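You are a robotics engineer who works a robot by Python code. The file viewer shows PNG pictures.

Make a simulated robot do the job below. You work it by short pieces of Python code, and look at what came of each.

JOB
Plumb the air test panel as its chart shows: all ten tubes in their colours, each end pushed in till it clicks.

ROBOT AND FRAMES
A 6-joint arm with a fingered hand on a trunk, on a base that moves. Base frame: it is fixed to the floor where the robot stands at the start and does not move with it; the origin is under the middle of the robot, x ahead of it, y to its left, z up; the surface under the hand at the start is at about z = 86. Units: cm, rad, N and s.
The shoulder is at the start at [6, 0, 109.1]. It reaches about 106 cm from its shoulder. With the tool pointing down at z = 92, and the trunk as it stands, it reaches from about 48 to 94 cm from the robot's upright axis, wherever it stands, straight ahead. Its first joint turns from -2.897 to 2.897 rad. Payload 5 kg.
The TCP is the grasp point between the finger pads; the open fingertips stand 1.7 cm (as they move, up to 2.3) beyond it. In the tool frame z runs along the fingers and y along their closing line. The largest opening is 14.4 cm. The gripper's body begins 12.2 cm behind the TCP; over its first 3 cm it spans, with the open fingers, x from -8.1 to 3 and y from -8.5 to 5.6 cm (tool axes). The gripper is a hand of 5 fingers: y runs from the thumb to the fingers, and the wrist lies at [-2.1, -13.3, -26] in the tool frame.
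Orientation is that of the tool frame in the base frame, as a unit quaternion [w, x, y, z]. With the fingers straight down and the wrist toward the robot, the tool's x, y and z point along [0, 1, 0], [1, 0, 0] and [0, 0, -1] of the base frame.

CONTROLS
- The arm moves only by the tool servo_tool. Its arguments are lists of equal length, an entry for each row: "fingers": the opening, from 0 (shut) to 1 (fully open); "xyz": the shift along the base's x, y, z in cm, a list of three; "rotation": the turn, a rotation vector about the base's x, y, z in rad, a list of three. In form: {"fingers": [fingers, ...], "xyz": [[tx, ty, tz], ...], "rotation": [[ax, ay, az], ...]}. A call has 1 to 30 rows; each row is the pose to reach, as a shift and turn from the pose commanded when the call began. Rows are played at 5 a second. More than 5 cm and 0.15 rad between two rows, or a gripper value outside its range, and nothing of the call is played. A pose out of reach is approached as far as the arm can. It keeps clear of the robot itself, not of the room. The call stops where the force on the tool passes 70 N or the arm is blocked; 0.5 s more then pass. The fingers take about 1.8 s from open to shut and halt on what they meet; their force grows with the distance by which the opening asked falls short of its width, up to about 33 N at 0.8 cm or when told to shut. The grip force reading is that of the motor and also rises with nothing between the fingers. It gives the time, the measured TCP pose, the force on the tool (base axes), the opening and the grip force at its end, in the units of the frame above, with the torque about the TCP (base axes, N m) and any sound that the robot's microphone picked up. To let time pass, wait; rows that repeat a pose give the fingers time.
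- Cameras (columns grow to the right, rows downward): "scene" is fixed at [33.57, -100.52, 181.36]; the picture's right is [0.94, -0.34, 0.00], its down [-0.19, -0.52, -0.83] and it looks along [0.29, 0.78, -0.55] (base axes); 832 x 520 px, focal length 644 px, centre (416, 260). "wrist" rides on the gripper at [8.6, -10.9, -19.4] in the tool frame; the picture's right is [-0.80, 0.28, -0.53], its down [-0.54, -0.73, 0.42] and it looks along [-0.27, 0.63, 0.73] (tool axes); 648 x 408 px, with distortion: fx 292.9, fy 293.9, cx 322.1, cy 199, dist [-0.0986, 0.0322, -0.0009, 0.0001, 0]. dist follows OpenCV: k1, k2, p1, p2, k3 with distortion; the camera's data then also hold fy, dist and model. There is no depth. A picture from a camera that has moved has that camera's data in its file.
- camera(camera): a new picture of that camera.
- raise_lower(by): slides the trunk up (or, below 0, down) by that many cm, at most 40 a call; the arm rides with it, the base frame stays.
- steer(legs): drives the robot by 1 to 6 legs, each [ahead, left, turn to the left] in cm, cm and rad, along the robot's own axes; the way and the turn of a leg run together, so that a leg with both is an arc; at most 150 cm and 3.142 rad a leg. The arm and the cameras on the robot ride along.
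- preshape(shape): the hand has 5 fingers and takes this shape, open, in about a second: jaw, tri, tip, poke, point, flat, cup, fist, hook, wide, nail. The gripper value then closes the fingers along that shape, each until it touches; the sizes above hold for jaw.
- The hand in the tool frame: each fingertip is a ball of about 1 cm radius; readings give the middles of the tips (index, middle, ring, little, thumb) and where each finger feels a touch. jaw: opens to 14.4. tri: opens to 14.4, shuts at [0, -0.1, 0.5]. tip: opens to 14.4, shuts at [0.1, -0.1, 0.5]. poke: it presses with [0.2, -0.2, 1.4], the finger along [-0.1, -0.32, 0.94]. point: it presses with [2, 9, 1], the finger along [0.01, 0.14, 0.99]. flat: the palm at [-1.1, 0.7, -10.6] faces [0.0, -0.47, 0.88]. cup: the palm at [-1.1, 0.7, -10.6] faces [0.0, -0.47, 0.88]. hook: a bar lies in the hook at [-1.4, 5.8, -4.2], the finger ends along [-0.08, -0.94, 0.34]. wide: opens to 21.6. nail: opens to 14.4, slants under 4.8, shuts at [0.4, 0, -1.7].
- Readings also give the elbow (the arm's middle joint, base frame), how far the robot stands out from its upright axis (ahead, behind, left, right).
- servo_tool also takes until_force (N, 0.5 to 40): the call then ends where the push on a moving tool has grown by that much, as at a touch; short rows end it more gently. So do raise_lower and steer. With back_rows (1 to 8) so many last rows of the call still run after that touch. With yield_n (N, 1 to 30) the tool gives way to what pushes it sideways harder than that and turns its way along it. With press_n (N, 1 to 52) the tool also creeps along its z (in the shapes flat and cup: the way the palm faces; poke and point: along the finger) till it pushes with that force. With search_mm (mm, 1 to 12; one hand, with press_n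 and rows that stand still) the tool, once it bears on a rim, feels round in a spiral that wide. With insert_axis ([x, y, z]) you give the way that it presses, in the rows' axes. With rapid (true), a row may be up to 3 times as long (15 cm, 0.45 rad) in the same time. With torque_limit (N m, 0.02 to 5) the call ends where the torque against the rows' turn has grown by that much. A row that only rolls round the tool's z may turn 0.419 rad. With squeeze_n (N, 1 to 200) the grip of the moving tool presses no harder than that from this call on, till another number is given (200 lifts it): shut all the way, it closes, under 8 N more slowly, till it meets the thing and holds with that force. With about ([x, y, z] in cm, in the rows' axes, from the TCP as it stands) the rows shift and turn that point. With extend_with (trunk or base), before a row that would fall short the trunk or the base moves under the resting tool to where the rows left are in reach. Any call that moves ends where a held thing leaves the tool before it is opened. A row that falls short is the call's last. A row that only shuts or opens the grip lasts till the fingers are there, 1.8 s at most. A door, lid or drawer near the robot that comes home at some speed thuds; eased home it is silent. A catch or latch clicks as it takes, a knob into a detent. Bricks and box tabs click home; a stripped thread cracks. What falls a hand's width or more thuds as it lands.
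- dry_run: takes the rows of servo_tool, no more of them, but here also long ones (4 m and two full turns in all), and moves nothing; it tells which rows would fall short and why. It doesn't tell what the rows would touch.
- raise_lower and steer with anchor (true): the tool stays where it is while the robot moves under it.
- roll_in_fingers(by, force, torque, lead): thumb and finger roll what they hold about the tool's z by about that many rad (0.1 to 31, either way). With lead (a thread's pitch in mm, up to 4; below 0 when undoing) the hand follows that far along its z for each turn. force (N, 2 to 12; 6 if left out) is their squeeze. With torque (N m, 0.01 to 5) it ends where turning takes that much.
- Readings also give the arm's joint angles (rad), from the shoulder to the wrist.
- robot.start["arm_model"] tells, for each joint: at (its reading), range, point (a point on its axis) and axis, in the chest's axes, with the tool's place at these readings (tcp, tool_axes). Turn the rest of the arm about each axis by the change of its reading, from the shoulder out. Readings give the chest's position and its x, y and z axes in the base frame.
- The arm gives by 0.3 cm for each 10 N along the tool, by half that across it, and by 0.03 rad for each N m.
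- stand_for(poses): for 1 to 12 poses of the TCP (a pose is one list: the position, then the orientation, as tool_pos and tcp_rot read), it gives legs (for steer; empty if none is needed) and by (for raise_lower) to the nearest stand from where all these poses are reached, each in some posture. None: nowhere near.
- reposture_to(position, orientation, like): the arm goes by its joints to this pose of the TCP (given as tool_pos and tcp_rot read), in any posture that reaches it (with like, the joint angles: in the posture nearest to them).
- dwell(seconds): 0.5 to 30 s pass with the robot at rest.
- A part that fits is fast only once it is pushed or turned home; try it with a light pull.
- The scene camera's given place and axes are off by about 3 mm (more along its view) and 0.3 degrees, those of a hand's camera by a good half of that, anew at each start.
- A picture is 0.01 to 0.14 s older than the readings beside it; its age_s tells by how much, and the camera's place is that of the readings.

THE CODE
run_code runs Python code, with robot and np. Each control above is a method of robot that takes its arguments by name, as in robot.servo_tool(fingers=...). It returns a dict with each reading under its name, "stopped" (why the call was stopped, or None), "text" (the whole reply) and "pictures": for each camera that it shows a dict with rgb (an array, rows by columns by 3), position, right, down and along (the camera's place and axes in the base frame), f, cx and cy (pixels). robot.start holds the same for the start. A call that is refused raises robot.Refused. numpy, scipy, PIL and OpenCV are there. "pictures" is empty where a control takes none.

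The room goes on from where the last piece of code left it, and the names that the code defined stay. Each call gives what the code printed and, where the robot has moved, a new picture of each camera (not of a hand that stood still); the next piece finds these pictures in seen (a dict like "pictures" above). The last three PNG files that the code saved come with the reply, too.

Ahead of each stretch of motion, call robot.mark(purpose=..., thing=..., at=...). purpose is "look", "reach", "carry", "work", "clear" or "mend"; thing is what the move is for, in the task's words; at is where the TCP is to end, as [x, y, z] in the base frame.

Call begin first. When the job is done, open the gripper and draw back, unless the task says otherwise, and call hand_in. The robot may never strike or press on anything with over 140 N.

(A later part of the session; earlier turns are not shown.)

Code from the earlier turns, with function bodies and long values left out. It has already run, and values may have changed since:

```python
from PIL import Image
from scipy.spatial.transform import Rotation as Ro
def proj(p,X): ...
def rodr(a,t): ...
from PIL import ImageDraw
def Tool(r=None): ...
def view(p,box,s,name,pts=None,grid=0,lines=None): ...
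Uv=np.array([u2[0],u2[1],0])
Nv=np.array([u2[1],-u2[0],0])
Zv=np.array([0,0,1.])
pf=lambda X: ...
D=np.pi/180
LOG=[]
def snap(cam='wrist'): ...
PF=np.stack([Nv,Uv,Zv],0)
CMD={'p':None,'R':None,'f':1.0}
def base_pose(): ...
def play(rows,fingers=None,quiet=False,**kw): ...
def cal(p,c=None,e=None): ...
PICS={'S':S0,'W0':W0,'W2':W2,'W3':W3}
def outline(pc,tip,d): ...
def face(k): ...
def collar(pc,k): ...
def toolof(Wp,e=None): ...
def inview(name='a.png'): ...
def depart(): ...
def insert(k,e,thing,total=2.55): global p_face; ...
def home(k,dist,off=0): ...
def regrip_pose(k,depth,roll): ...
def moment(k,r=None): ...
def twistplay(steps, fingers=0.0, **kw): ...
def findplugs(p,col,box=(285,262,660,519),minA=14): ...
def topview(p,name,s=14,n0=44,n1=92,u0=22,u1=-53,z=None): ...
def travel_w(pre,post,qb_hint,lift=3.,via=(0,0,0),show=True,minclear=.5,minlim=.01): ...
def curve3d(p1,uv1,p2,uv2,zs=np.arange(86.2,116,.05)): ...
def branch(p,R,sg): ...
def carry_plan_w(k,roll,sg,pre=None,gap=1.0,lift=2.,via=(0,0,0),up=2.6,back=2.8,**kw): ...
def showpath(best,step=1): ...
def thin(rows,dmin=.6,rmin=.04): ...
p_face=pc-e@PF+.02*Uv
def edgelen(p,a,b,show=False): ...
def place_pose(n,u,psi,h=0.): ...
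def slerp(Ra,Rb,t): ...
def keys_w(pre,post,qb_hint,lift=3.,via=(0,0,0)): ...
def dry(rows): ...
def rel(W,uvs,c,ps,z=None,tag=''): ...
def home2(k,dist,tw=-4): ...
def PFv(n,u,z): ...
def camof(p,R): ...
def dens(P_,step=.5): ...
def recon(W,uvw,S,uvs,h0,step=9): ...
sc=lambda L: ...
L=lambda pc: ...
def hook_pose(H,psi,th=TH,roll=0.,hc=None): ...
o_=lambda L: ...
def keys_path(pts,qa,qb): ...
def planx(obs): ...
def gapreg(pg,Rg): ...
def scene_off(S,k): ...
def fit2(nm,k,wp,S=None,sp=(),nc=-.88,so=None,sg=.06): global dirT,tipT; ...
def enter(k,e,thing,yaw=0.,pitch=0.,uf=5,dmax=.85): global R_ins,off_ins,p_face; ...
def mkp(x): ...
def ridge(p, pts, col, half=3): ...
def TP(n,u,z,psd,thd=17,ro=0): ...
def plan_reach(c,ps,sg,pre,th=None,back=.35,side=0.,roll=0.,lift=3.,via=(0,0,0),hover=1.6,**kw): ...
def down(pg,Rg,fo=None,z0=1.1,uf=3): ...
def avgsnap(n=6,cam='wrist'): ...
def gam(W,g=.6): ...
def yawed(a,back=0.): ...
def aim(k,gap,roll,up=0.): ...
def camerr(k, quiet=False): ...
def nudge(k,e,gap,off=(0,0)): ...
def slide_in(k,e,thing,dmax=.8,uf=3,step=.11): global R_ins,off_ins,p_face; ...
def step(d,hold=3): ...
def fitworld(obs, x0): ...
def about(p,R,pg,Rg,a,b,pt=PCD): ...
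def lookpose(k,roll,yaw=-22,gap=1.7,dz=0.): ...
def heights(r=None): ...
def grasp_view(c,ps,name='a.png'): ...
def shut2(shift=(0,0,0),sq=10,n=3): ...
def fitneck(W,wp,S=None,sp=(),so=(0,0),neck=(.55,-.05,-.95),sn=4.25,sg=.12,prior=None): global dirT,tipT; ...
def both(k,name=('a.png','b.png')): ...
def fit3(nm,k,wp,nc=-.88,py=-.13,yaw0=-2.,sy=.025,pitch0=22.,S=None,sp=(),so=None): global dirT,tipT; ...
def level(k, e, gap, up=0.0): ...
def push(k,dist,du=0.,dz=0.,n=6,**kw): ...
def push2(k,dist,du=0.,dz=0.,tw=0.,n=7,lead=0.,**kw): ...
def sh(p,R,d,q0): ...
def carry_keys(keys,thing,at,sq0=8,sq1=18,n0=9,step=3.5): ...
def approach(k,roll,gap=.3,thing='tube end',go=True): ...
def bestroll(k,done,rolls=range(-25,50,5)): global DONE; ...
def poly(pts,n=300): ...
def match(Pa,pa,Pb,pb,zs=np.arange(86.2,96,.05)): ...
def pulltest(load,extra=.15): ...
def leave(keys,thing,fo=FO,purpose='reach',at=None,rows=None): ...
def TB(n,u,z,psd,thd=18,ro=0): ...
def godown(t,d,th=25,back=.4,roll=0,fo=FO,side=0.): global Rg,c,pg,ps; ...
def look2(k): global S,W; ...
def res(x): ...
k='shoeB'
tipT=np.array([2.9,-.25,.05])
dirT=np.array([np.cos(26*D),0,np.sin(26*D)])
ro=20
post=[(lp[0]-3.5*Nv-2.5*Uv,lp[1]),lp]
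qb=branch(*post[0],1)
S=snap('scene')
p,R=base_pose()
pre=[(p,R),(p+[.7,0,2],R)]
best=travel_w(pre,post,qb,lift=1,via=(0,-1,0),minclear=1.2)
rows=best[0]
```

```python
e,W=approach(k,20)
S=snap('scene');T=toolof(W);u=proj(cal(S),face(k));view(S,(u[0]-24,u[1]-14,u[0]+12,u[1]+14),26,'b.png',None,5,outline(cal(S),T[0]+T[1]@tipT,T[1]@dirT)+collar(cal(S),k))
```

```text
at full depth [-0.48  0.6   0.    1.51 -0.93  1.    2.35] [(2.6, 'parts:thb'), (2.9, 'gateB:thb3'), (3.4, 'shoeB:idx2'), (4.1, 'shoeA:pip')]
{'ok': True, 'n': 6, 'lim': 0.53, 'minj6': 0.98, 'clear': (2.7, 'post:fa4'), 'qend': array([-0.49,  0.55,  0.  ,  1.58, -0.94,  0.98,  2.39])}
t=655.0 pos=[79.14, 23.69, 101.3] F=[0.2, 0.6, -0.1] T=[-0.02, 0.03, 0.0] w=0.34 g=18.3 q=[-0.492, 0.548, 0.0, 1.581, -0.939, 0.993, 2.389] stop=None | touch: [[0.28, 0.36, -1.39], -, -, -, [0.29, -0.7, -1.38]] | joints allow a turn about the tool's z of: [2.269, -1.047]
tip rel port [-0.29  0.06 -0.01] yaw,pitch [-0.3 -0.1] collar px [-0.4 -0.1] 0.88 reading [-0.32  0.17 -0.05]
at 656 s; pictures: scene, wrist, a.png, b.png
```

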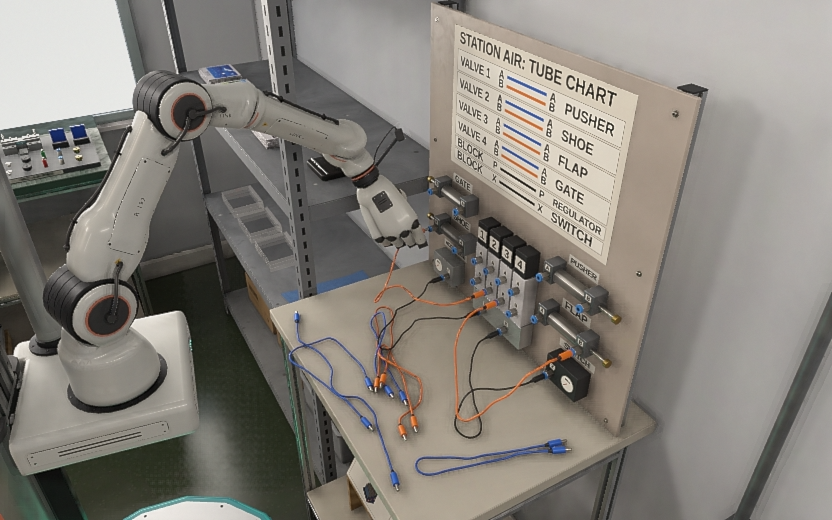

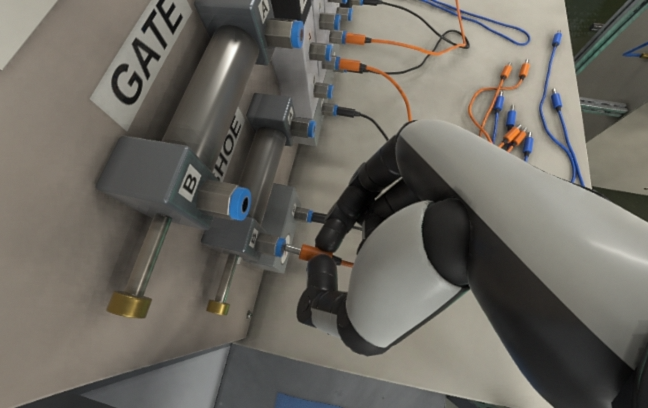

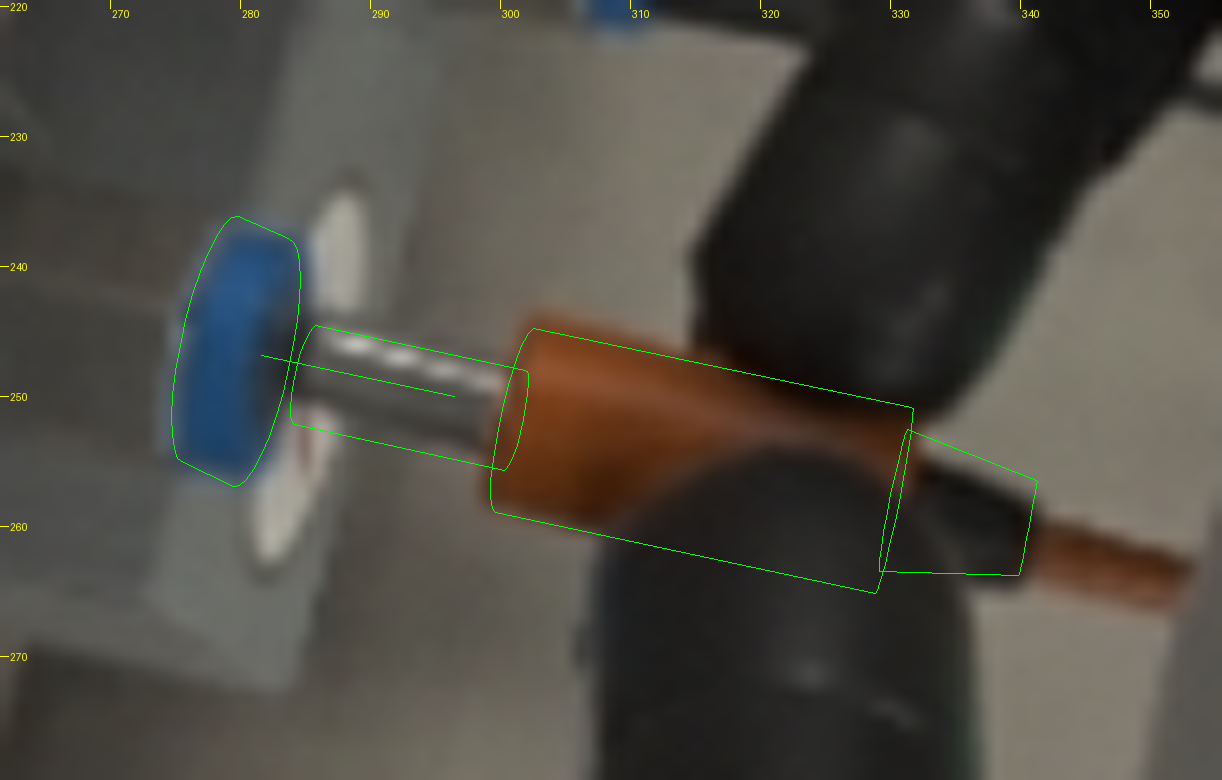

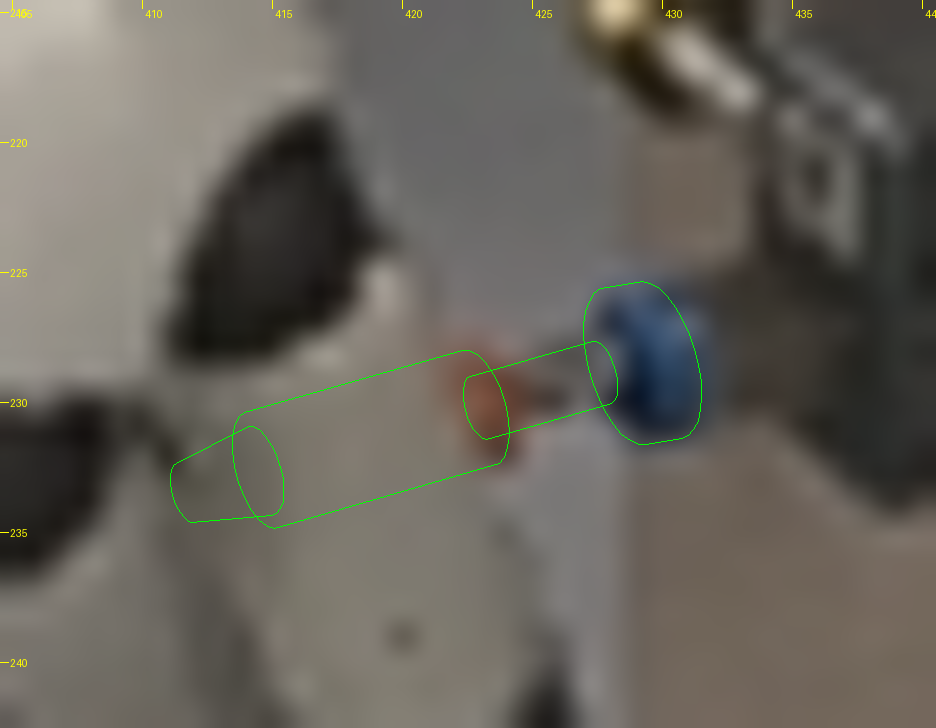

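```python
e2=e+np.array([.05,-.07,0])
r,dep=slide_in(k,e2,'orange tube end into SHOE B',dmax=.85,uf=4,step=.13)
e3,W=camerr(k);print(r['fingertips'])
```

```text
depth [ 0.07 -0.11 -0.16] F [-4.3  0.  -0.8] w 0.32 g 18.0 stop stopped in row 4:  of 8 heard None [[0.3, 0.42, -1.31], None, None, None, [0.29, -0.68, -1.3]]
tip rel port [-0.08  0.04 -0.1 ] yaw,pitch [-0.2 -0.2] collar px [-0.  -0.6] 0.86 reading [-0.02  0.07 -0.2 ]
[[0.53, 1.03, -1.61], [-1.2, -0.31, -8.51], [-3.5, -0.65, -9.34], [-5.2, -0.79, -9.97], [0.26, -1.36, -1.76]]
at 657 s; pictures: scene, wrist, a.png
```

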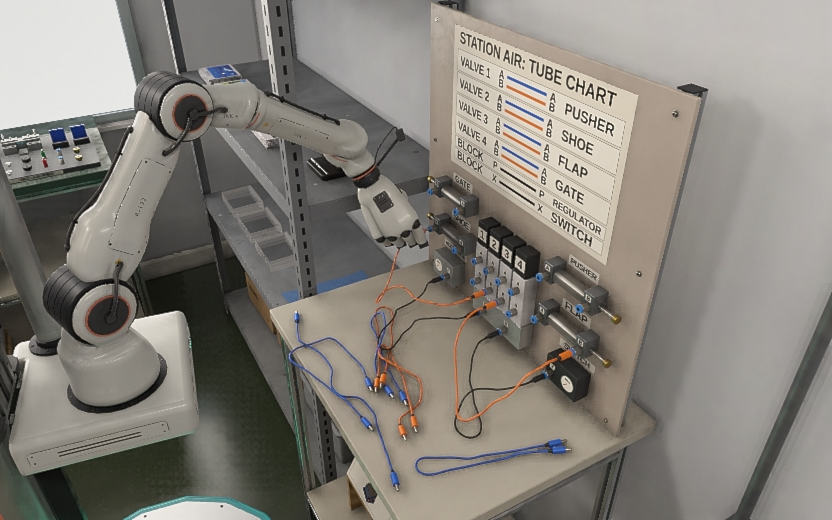

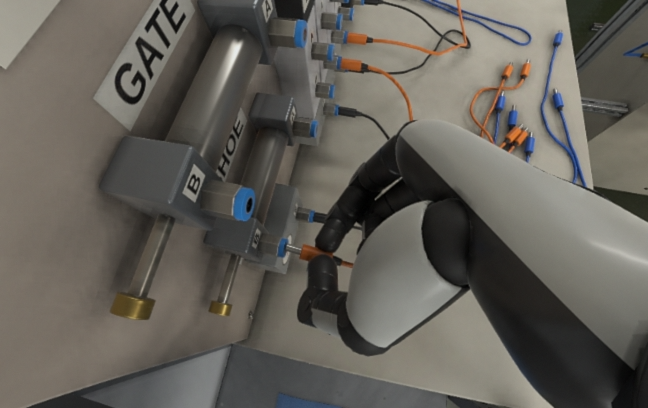

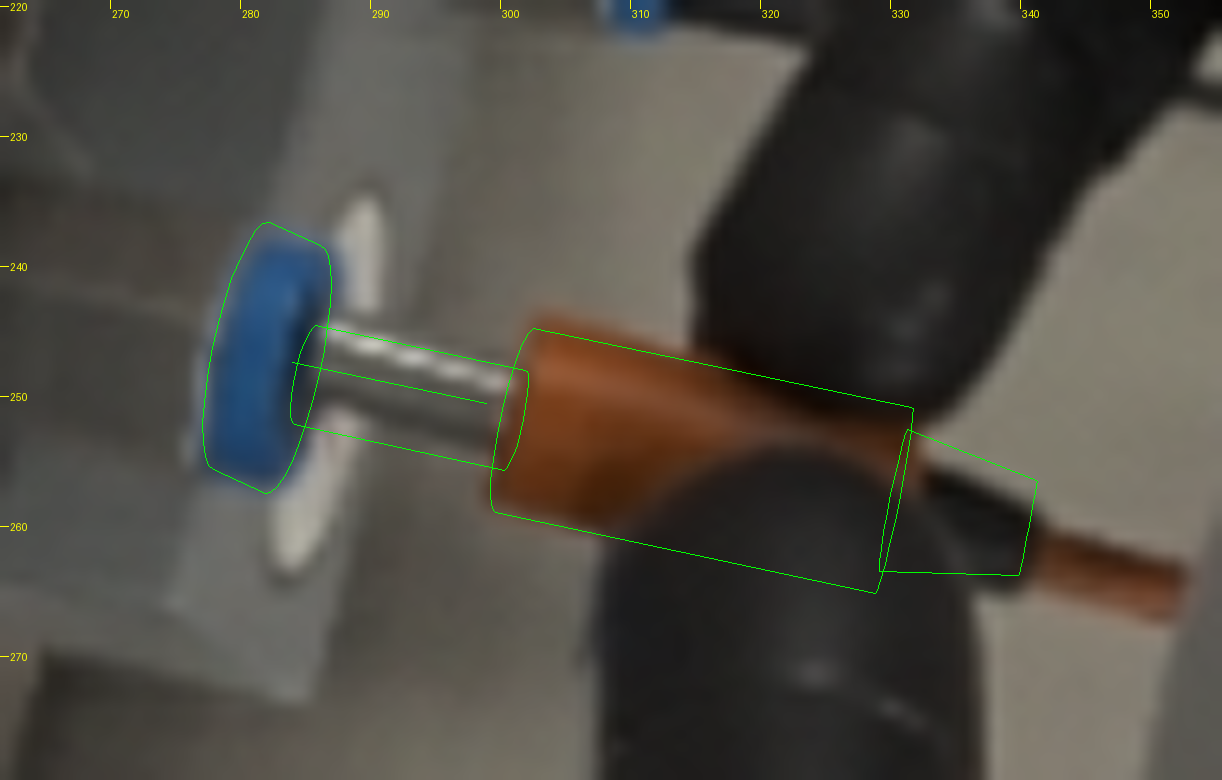

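```python
Ss=[snap('scene') for i in range(3)];S=dict(Ss[0]);S['rgb']=np.mean([s['rgb'] for s in Ss],0).astype(np.uint8)
T=toolof(W);u=proj(cal(S),face(k));so=scene_off(S,k);print(so,u,proj(cal(S),T[0]+T[1]@tipT),proj(cal(S),T[0]+T[1]@(tipT-1.3*dirT)))
S2=dict(S);S2['rgb']=np.clip(S['rgb'].astype(float)*1.6,0,255).astype(np.uint8)
a=view(S2,(u[0]-12,u[1]-8,u[0]+8,u[1]+8),32,None,None,2);b=view(S2,(u[0]-12,u[1]-8,u[0]+8,u[1]+8),32,None,None,2,collar(cal(S),k)+outline(cal(S),face(k),Nv))
Image.fromarray(np.hstack([np.array(a),np.array(b)])).save('b.png')
```

```text
[ 0.59 -0.41] [428.7  228.65] [428.45 229.02] [423.76 230.37]
at 657 s; pictures: b.png
```

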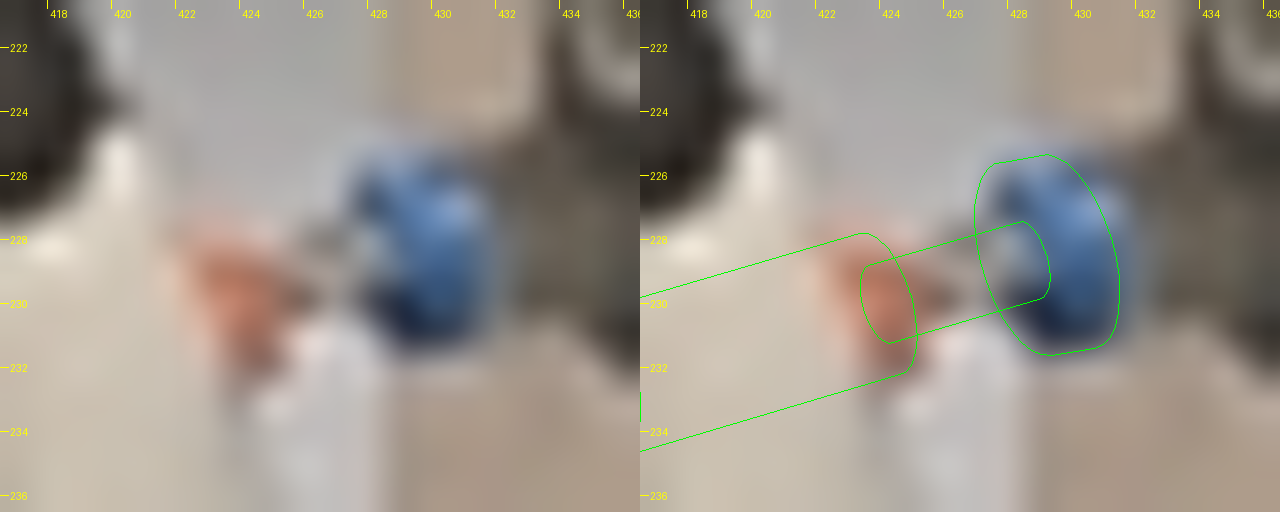

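```python
r=robot.dwell(seconds=1.5);print({a:r[a] for a in r if 'force' in a or 'torque' in a},(PF@np.array(r['ft_force'])).round(2))
Ws=[snap() for i in range(3)];W2=dict(Ws[0]);W2['rgb']=np.clip(np.mean([s['rgb'] for s in Ws],0)*1.7,0,255).astype(np.uint8)
view(W2,(272,232,312,262),30,'a.png',None,2)
Wc=cal(Ws[0]);u0=proj(Wc,face(k));print('px per cm n,u,z',[(proj(Wc,face(k)+v)-u0).round(1) for v in PF],u0)
Sc=cal(S);u0=proj(Sc,face(k));print([(proj(Sc,face(k)+v)-u0).round(2) for v in PF])
```

```text
{'ft_force': [-2.6, 0.0, -0.3], 'mean force': [-3.11, -0.58, -0.3], 'wrist_torque': [0.04, -0.05, 0.03], 'grip_force': 17.6} [-2.56  0.43 -0.3 ]
px per cm n,u,z [array([-12.3,  -2.6]), array([-3.2, 12.7]), array([-2.3, -2.6])] [284.06 247.97]
[array([ 3.57, -1.05]), array([-2.11, -1.83]), array([ 0.04, -3.6 ])]
at 659 s; pictures: scene, wrist, a.png
```

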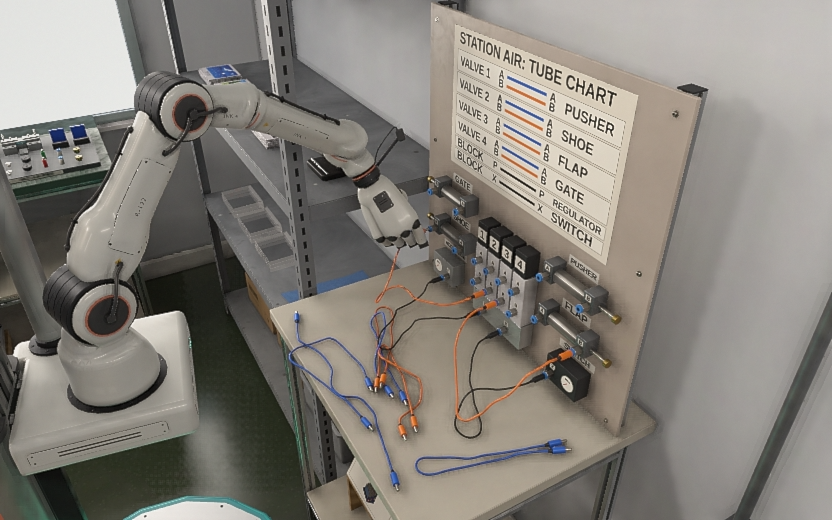

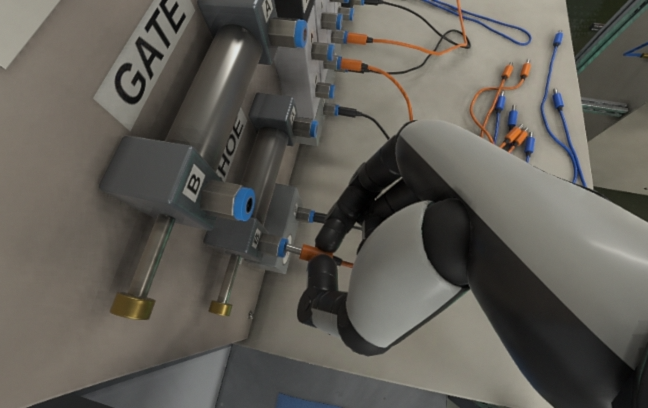

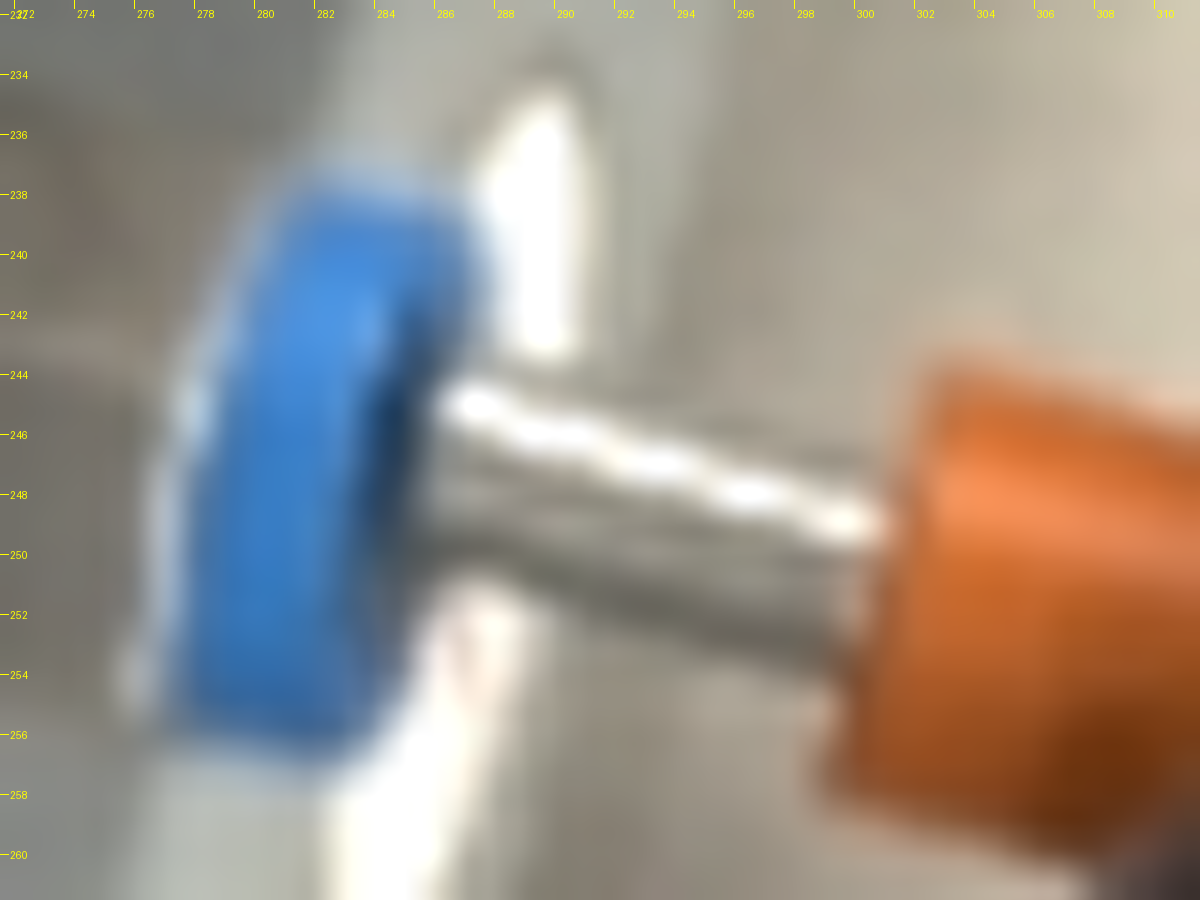

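```python
def retry(k,du,dz,dmax=.85,uf=4,back=.22,step=.12):
    global p_face
    p,R=Tool();CMD['p']=None;d0=((p-off_ins-p_face)@Nv)
    lat=du*Uv+dz*Zv
    r=play([(p-back*Nv+.5*lat,R),(p-back*Nv+lat,R)],0.0,quiet=True)
    print('unloaded',((Tool()[0]-p)@PF.T).round(2))
    ss=np.arange(-back+step,dmax-d0+.05,step)
    r=play([(p+s*Nv+lat,R) for s in ss],0.0,until_force=uf,quiet=True)
    dep=(Tool()[0]-off_ins-p_face)@PF.T;F=PF@r['ft_force'];print('depth',dep.round(2),'F',F.round(1),'w',r['width'],'g',r['grip_force'],'stop',r['stopped'] and r['stopped'][:18],'of',len(ss),'heard',r.get('heard'),r.get('touch'))
    return r,dep
r,dep=retry(k,.12,.04);e3,W=camerr(k)
```

```text
unloaded [-0.06  0.18  0.12]
depth [-0.04  0.16 -0.03] F [-1.9 -0.5 -0.1] w 0.27 g 17.5 stop stopped in row 4:  of 8 heard None [[0.3, 0.33, -1.32], None, None, None, [0.27, -0.67, -1.31]]
tip rel port [-0.12  0.2   0.01] yaw,pitch [-0.3 -0.2] collar px [-1.4  1. ] 0.90 reading [-0.12  0.34 -0.07]
at 661 s; pictures: scene, wrist, a.png
```

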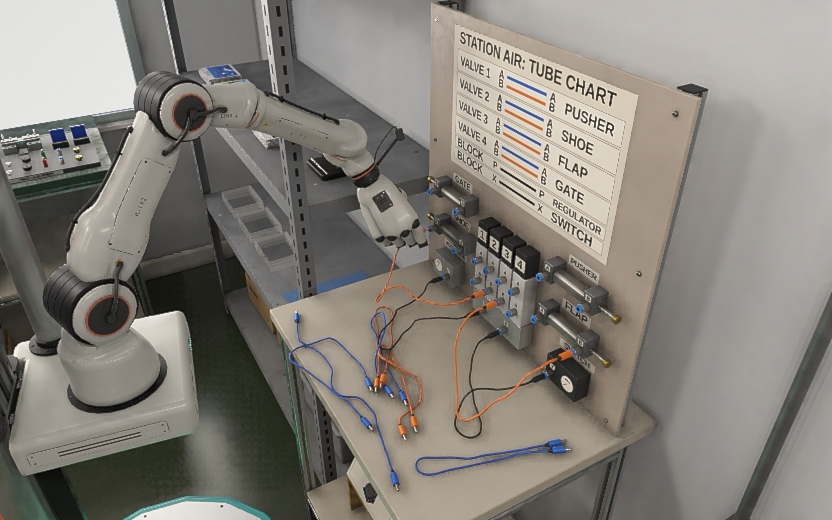

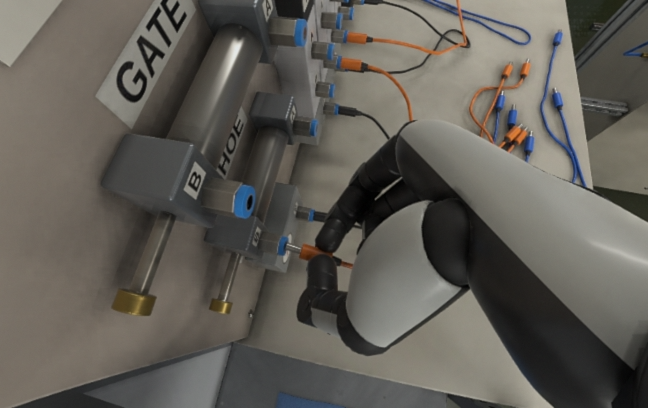

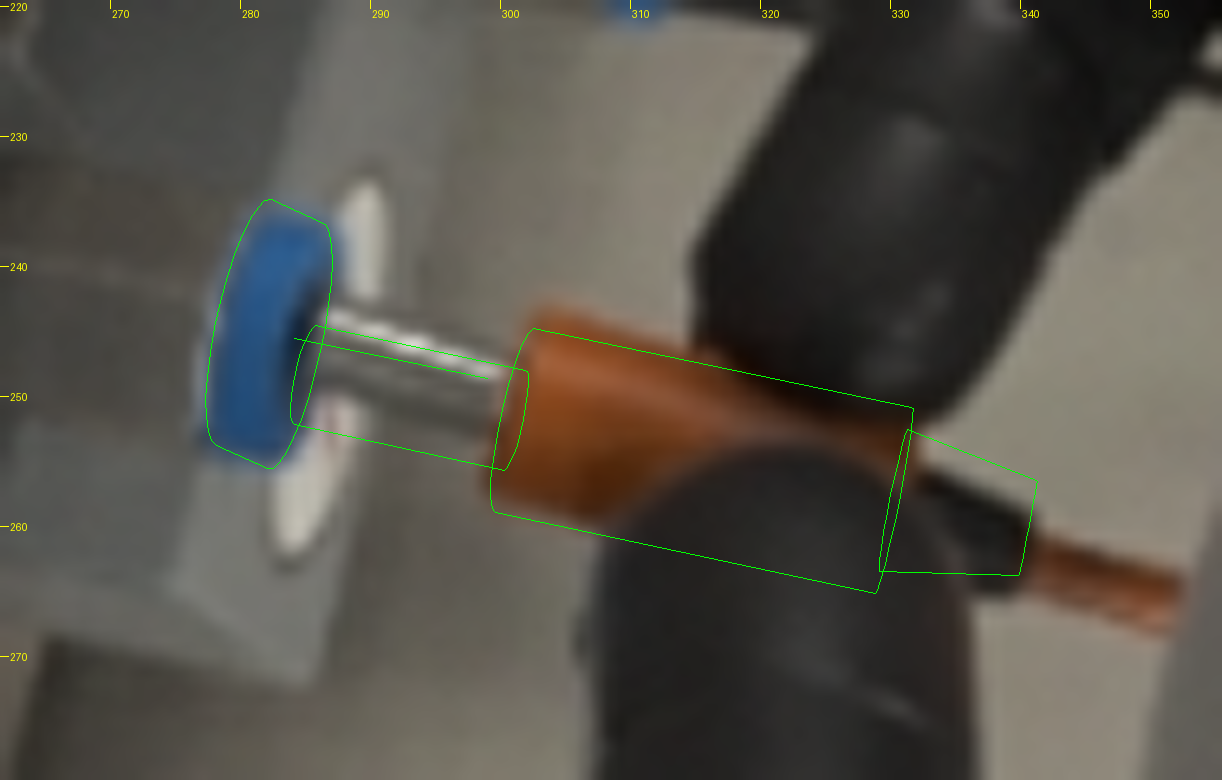

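```python
Ss=[snap('scene') for i in range(3)];S=dict(Ss[0]);S['rgb']=np.mean([s['rgb'] for s in Ss],0).astype(np.uint8)
u=proj(cal(S),face(k));S2=dict(S);S2['rgb']=np.clip(S['rgb'].astype(float)*1.6,0,255).astype(np.uint8)
a=view(S2,(u[0]-12,u[1]-8,u[0]+8,u[1]+8),32,None,None,2);b=view(S2,(u[0]-12,u[1]-8,u[0]+8,u[1]+8),32,None,None,2,[o+so for o in collar(cal(S),k)+outline(cal(S),face(k),Nv)])
Image.fromarray(np.hstack([np.array(a),np.array(b)])).save('b.png')
ims=[];last=None
for i,(cam,p_) in enumerate(LOG):
    if cam!='wrist': continue
    P0,R0=toolof(p_)
    for kk in ('3B','flapB','2B','shoeB'):
        ee=PF@(P0+R0@np.array([2.9,-.2,.1])-face(kk))
        if -.6<ee[0]<1.0 and np.linalg.norm(ee[1:])<.8 and (last is None or np.abs(ee-last).max()>.04):
            last=ee;q_=dict(p_);q_['rgb']=np.clip(p_['rgb']*1.4,0,255).astype(np.uint8);im=view(q_,(272,230,312,264),6,None);ImageDraw.Draw(im).text((2,2),'%d %s %s'%(i,kk,ee.round(2)),fill=(255,255,0));ims.append(np.array(im))
print(len(ims));ims=ims[-30:]
while len(ims)%6: ims.append(ims[-1]*0)
Image.fromarray(np.vstack([np.hstack(ims[i:i+6]) for i in range(0,len(ims),6)])).save('a.png')
```

```text
22
at 661 s; pictures: b.png, a.png
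```

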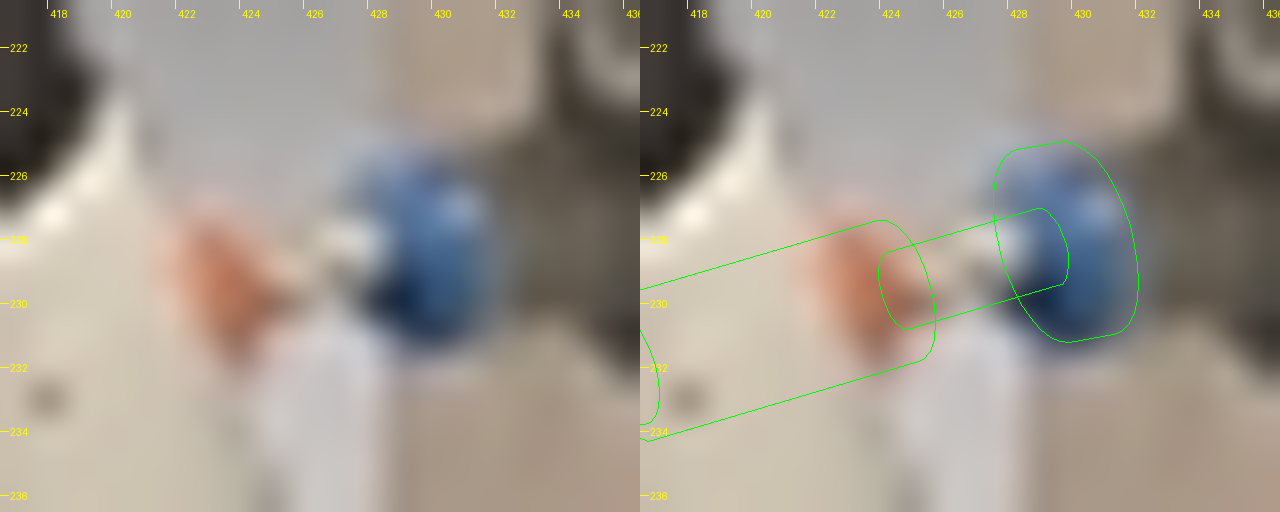

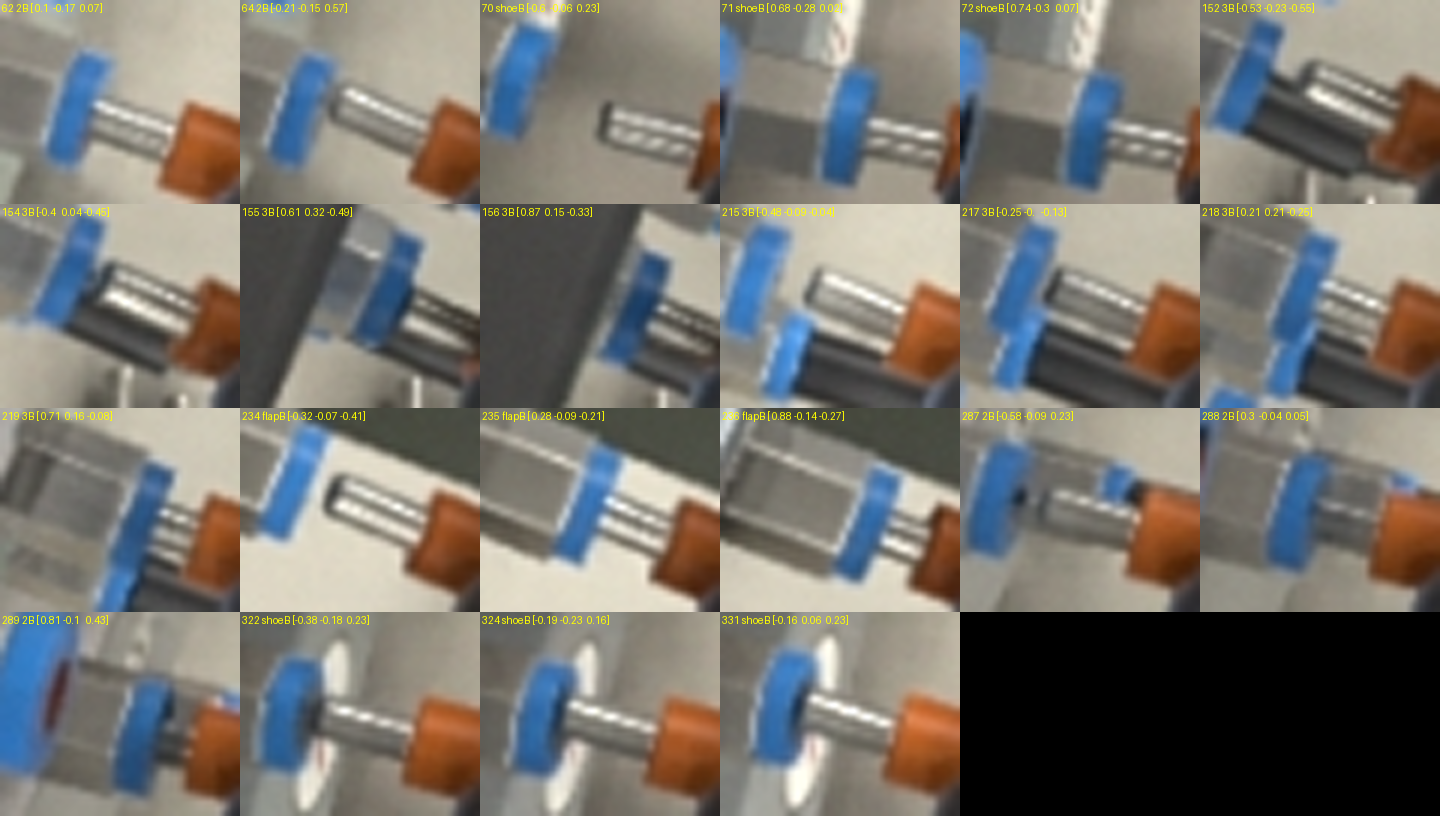

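```python
p,R=Tool();CMD['p']=None
r=play([(p-.3*Nv,R),(p-.3*Nv-.06*Uv-.2*Zv,R),(p-.3*Nv-.06*Uv-.2*Zv,R)],0.0)
print(((Tool()[0]-p)@PF.T).round(2))
e3,W=camerr(k)
def sview(k,so=(0,0),g=1.6):
    Ss=[snap('scene') for i in range(3)];S=dict(Ss[0]);S['rgb']=np.clip(np.mean([s['rgb'] for s in Ss],0)*g,0,255).astype(np.uint8);u=proj(cal(S),face(k));bx=(u[0]-12,u[1]-8,u[0]+8,u[1]+8)
    a=view(S,bx,32,None,None,2);b=view(S,bx,32,None,None,2,[o+so for o in collar(cal(S),k)+[proj(cal(S),[face(k),face(k)-3*Nv])]])
    Image.fromarray(np.hstack([np.array(a),np.array(b)])).save('b.png');return Ss[0]
S=sview(k,(.3,-.2))
```

```text
t=661.6 pos=[79.14, 23.75, 101.24] F=[0.1, -0.8, -1.2] T=[0.03, -0.05, 0.01] w=0.28 g=17.9 q=[-0.494, 0.546, 0.0, 1.585, -0.942, 0.99, 2.396] stop=None | touch: [[0.33, 0.4, -1.22], -, -, -, [0.35, -0.7, -1.22]] | joints allow a turn about the tool's z of: [2.269, -1.047]
[-0.19 -0.11 -0.04]
tip rel port [-0.38  0.14 -0.09] yaw,pitch [-0.2 -0.1] collar px [-1.2 -0.8] 0.90 reading [-0.32  0.23 -0.1 ]
at 662 s; pictures: scene, wrist, a.png, b.png
```

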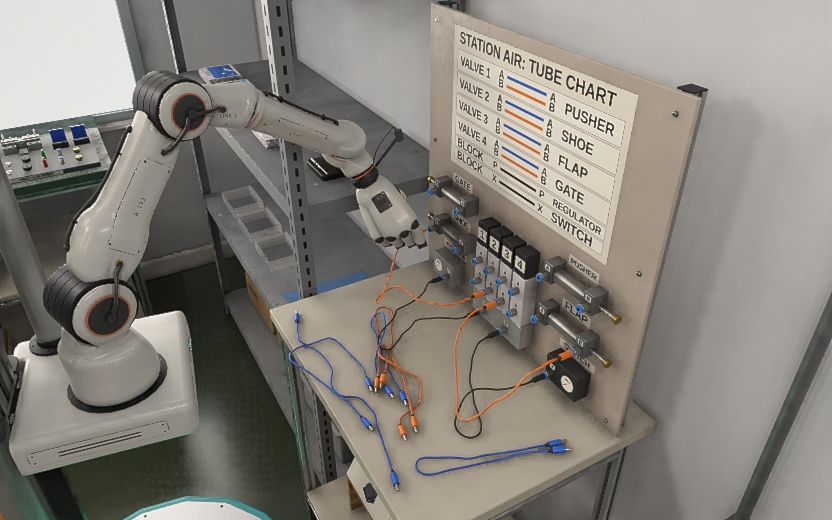

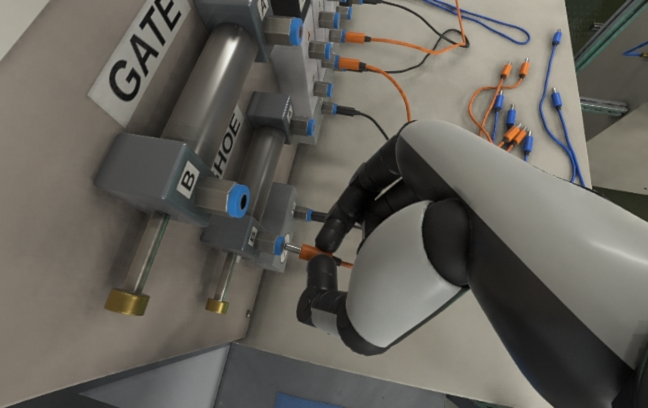

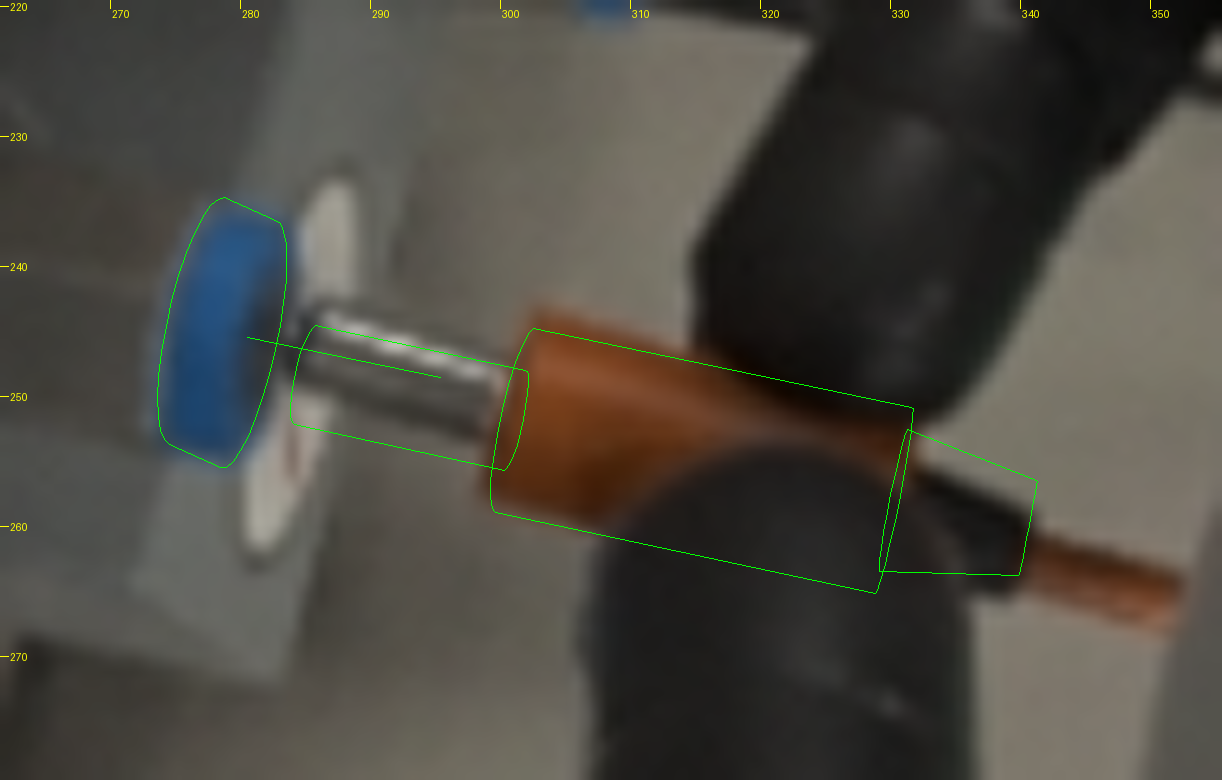

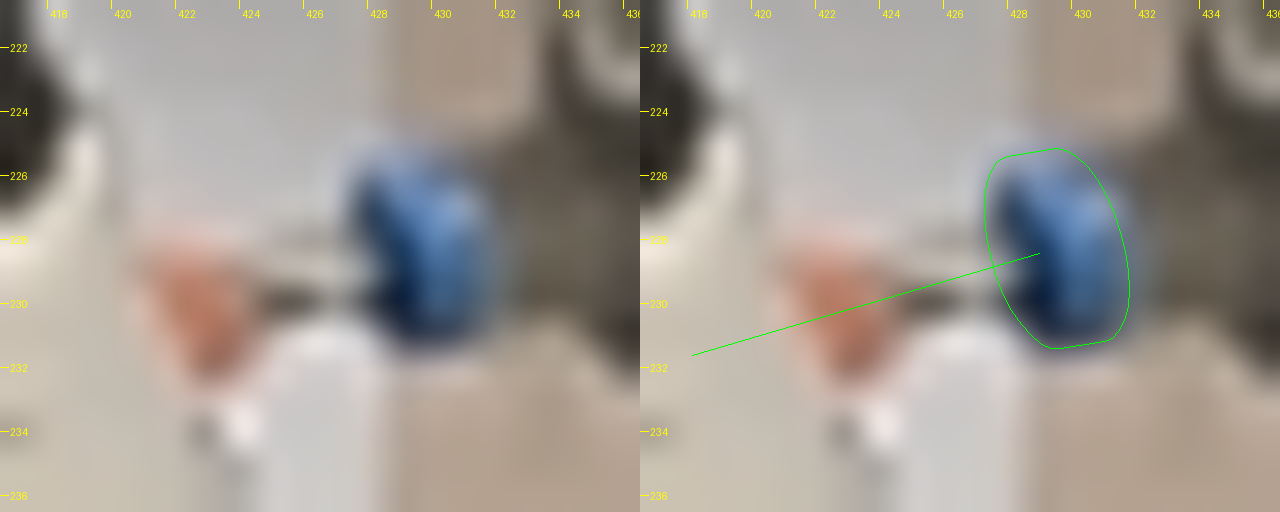

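```python
PICS['a']=W
fit3('a',k,[(0,(284.5,245.6)),(1.3,(300.5,250.2)),(4.4,(340.3,262.3))],sy=.1,S=S,sp=[(1.3,(423.2,230.2))],so=(.3,-.2),py=-.15,nc=-1.05,pitch0=31,yaw0=2)
e3,W=camerr(k)
```

```text
tip [ 2.99 -0.24  0.24] pitch,yaw [26.48 -1.75] pinch [ 0.36 -0.15 -1.07] res [ 1.1  0.1  1.1  0.7 -1.8 -0.6  0.7 -0.6  0.2 -0.1 -0.5 -0.3 -0.7]
model px tip [284.92 245.62] front [300.93 250.48] end [339.59 262.08]
tip rel port (n,u,z) [-0.25 -0.08  0.13] dir yaw,pitch [-4.25  5.04]
tip rel port [-0.36 -0.04  0.1 ] yaw,pitch [-4.2  5. ] collar px [-1.3 -0.9] 0.89 reading [-0.29  0.05  0.09]
at 662 s; pictures: b.png, a.png
```

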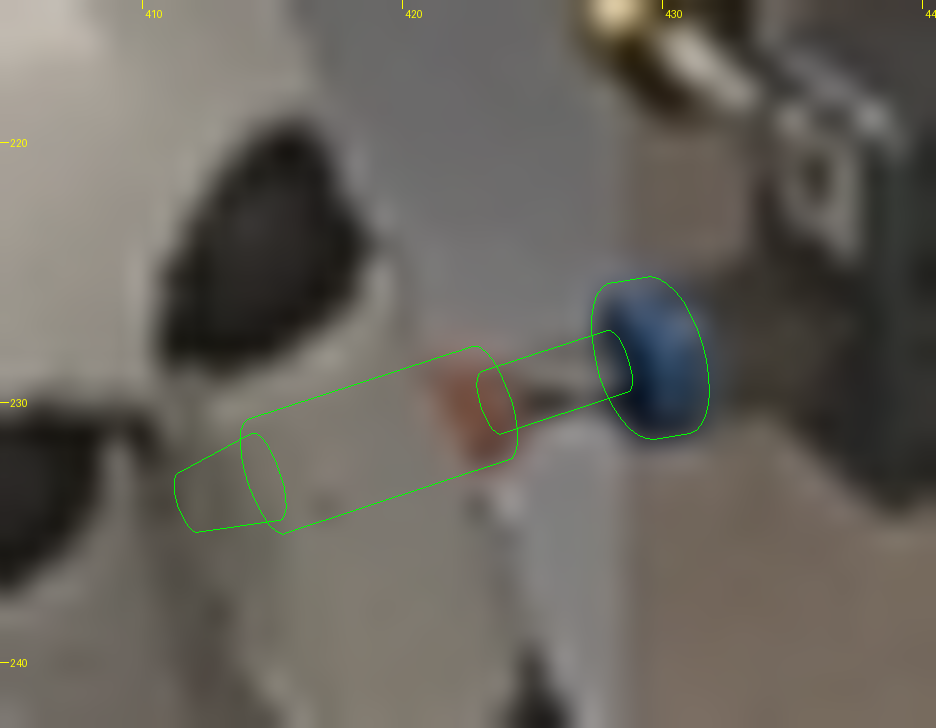

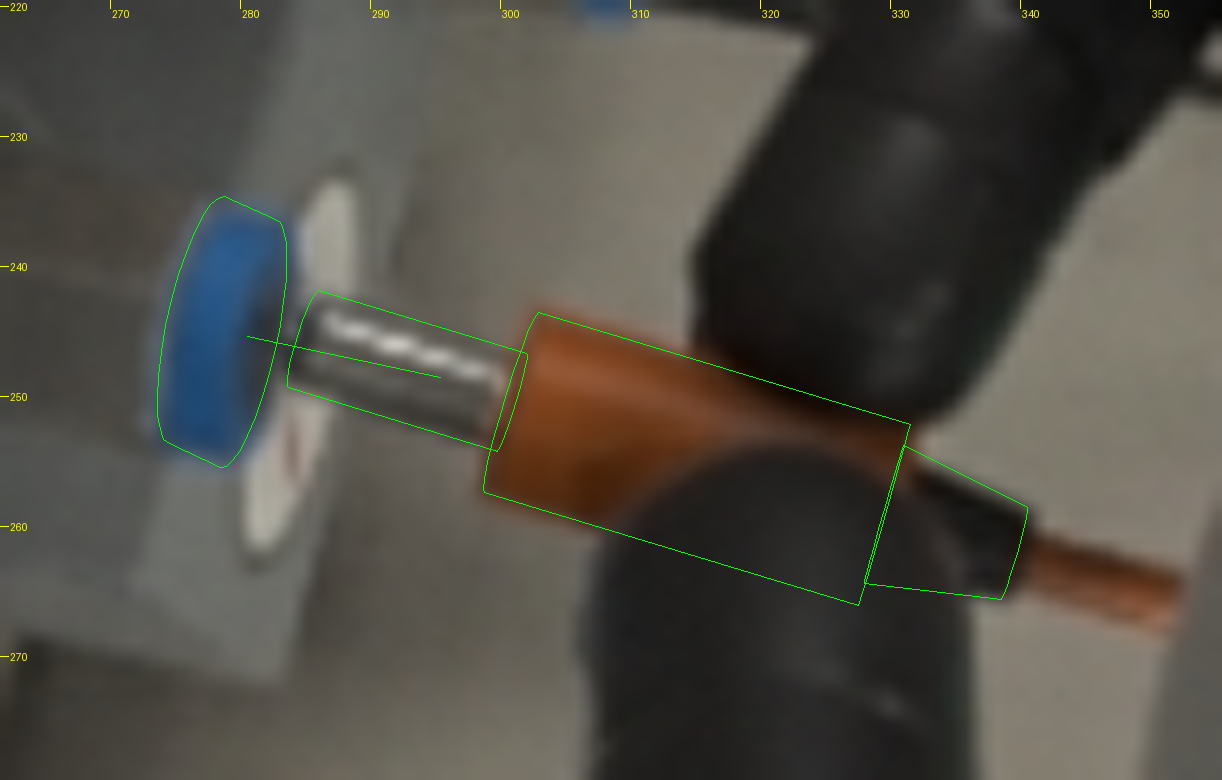

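```python
def square(k,e,gap=.3,frac=.85,off=(0,0)):
    p,R=base_pose();d=R@dirT;ax=np.cross(d,Nv);R2=rodr(ax/np.linalg.norm(ax),frac*np.arcsin(np.linalg.norm(ax)))@R
    t=p+R@tipT+(np.array([-gap,off[0],off[1]])-e)@PF;p2=t-R2@tipT
    r=play([((p+p2)/2,Ro.from_rotvec(.5*Ro.from_matrix(R2@R.T).as_rotvec()).as_matrix()@R),(p2,R2),(p2,R2)],0.0,quiet=True);print('w',r['width'],'g',r['grip_force'],r['stopped']);return camerr(k)
e,W=square(k,e3,gap=.33);S=sview(k,(.3,-.2))
```

```text
w 0.28 g 17.6 None
tip rel port [-0.31  0.01 -0.14] yaw,pitch [-0.6  0.7] collar px [-1.5 -0.2] 0.84 reading [-0.25  0.07 -0.28]
at 662 s; pictures: scene, wrist, a.png, b.png
```

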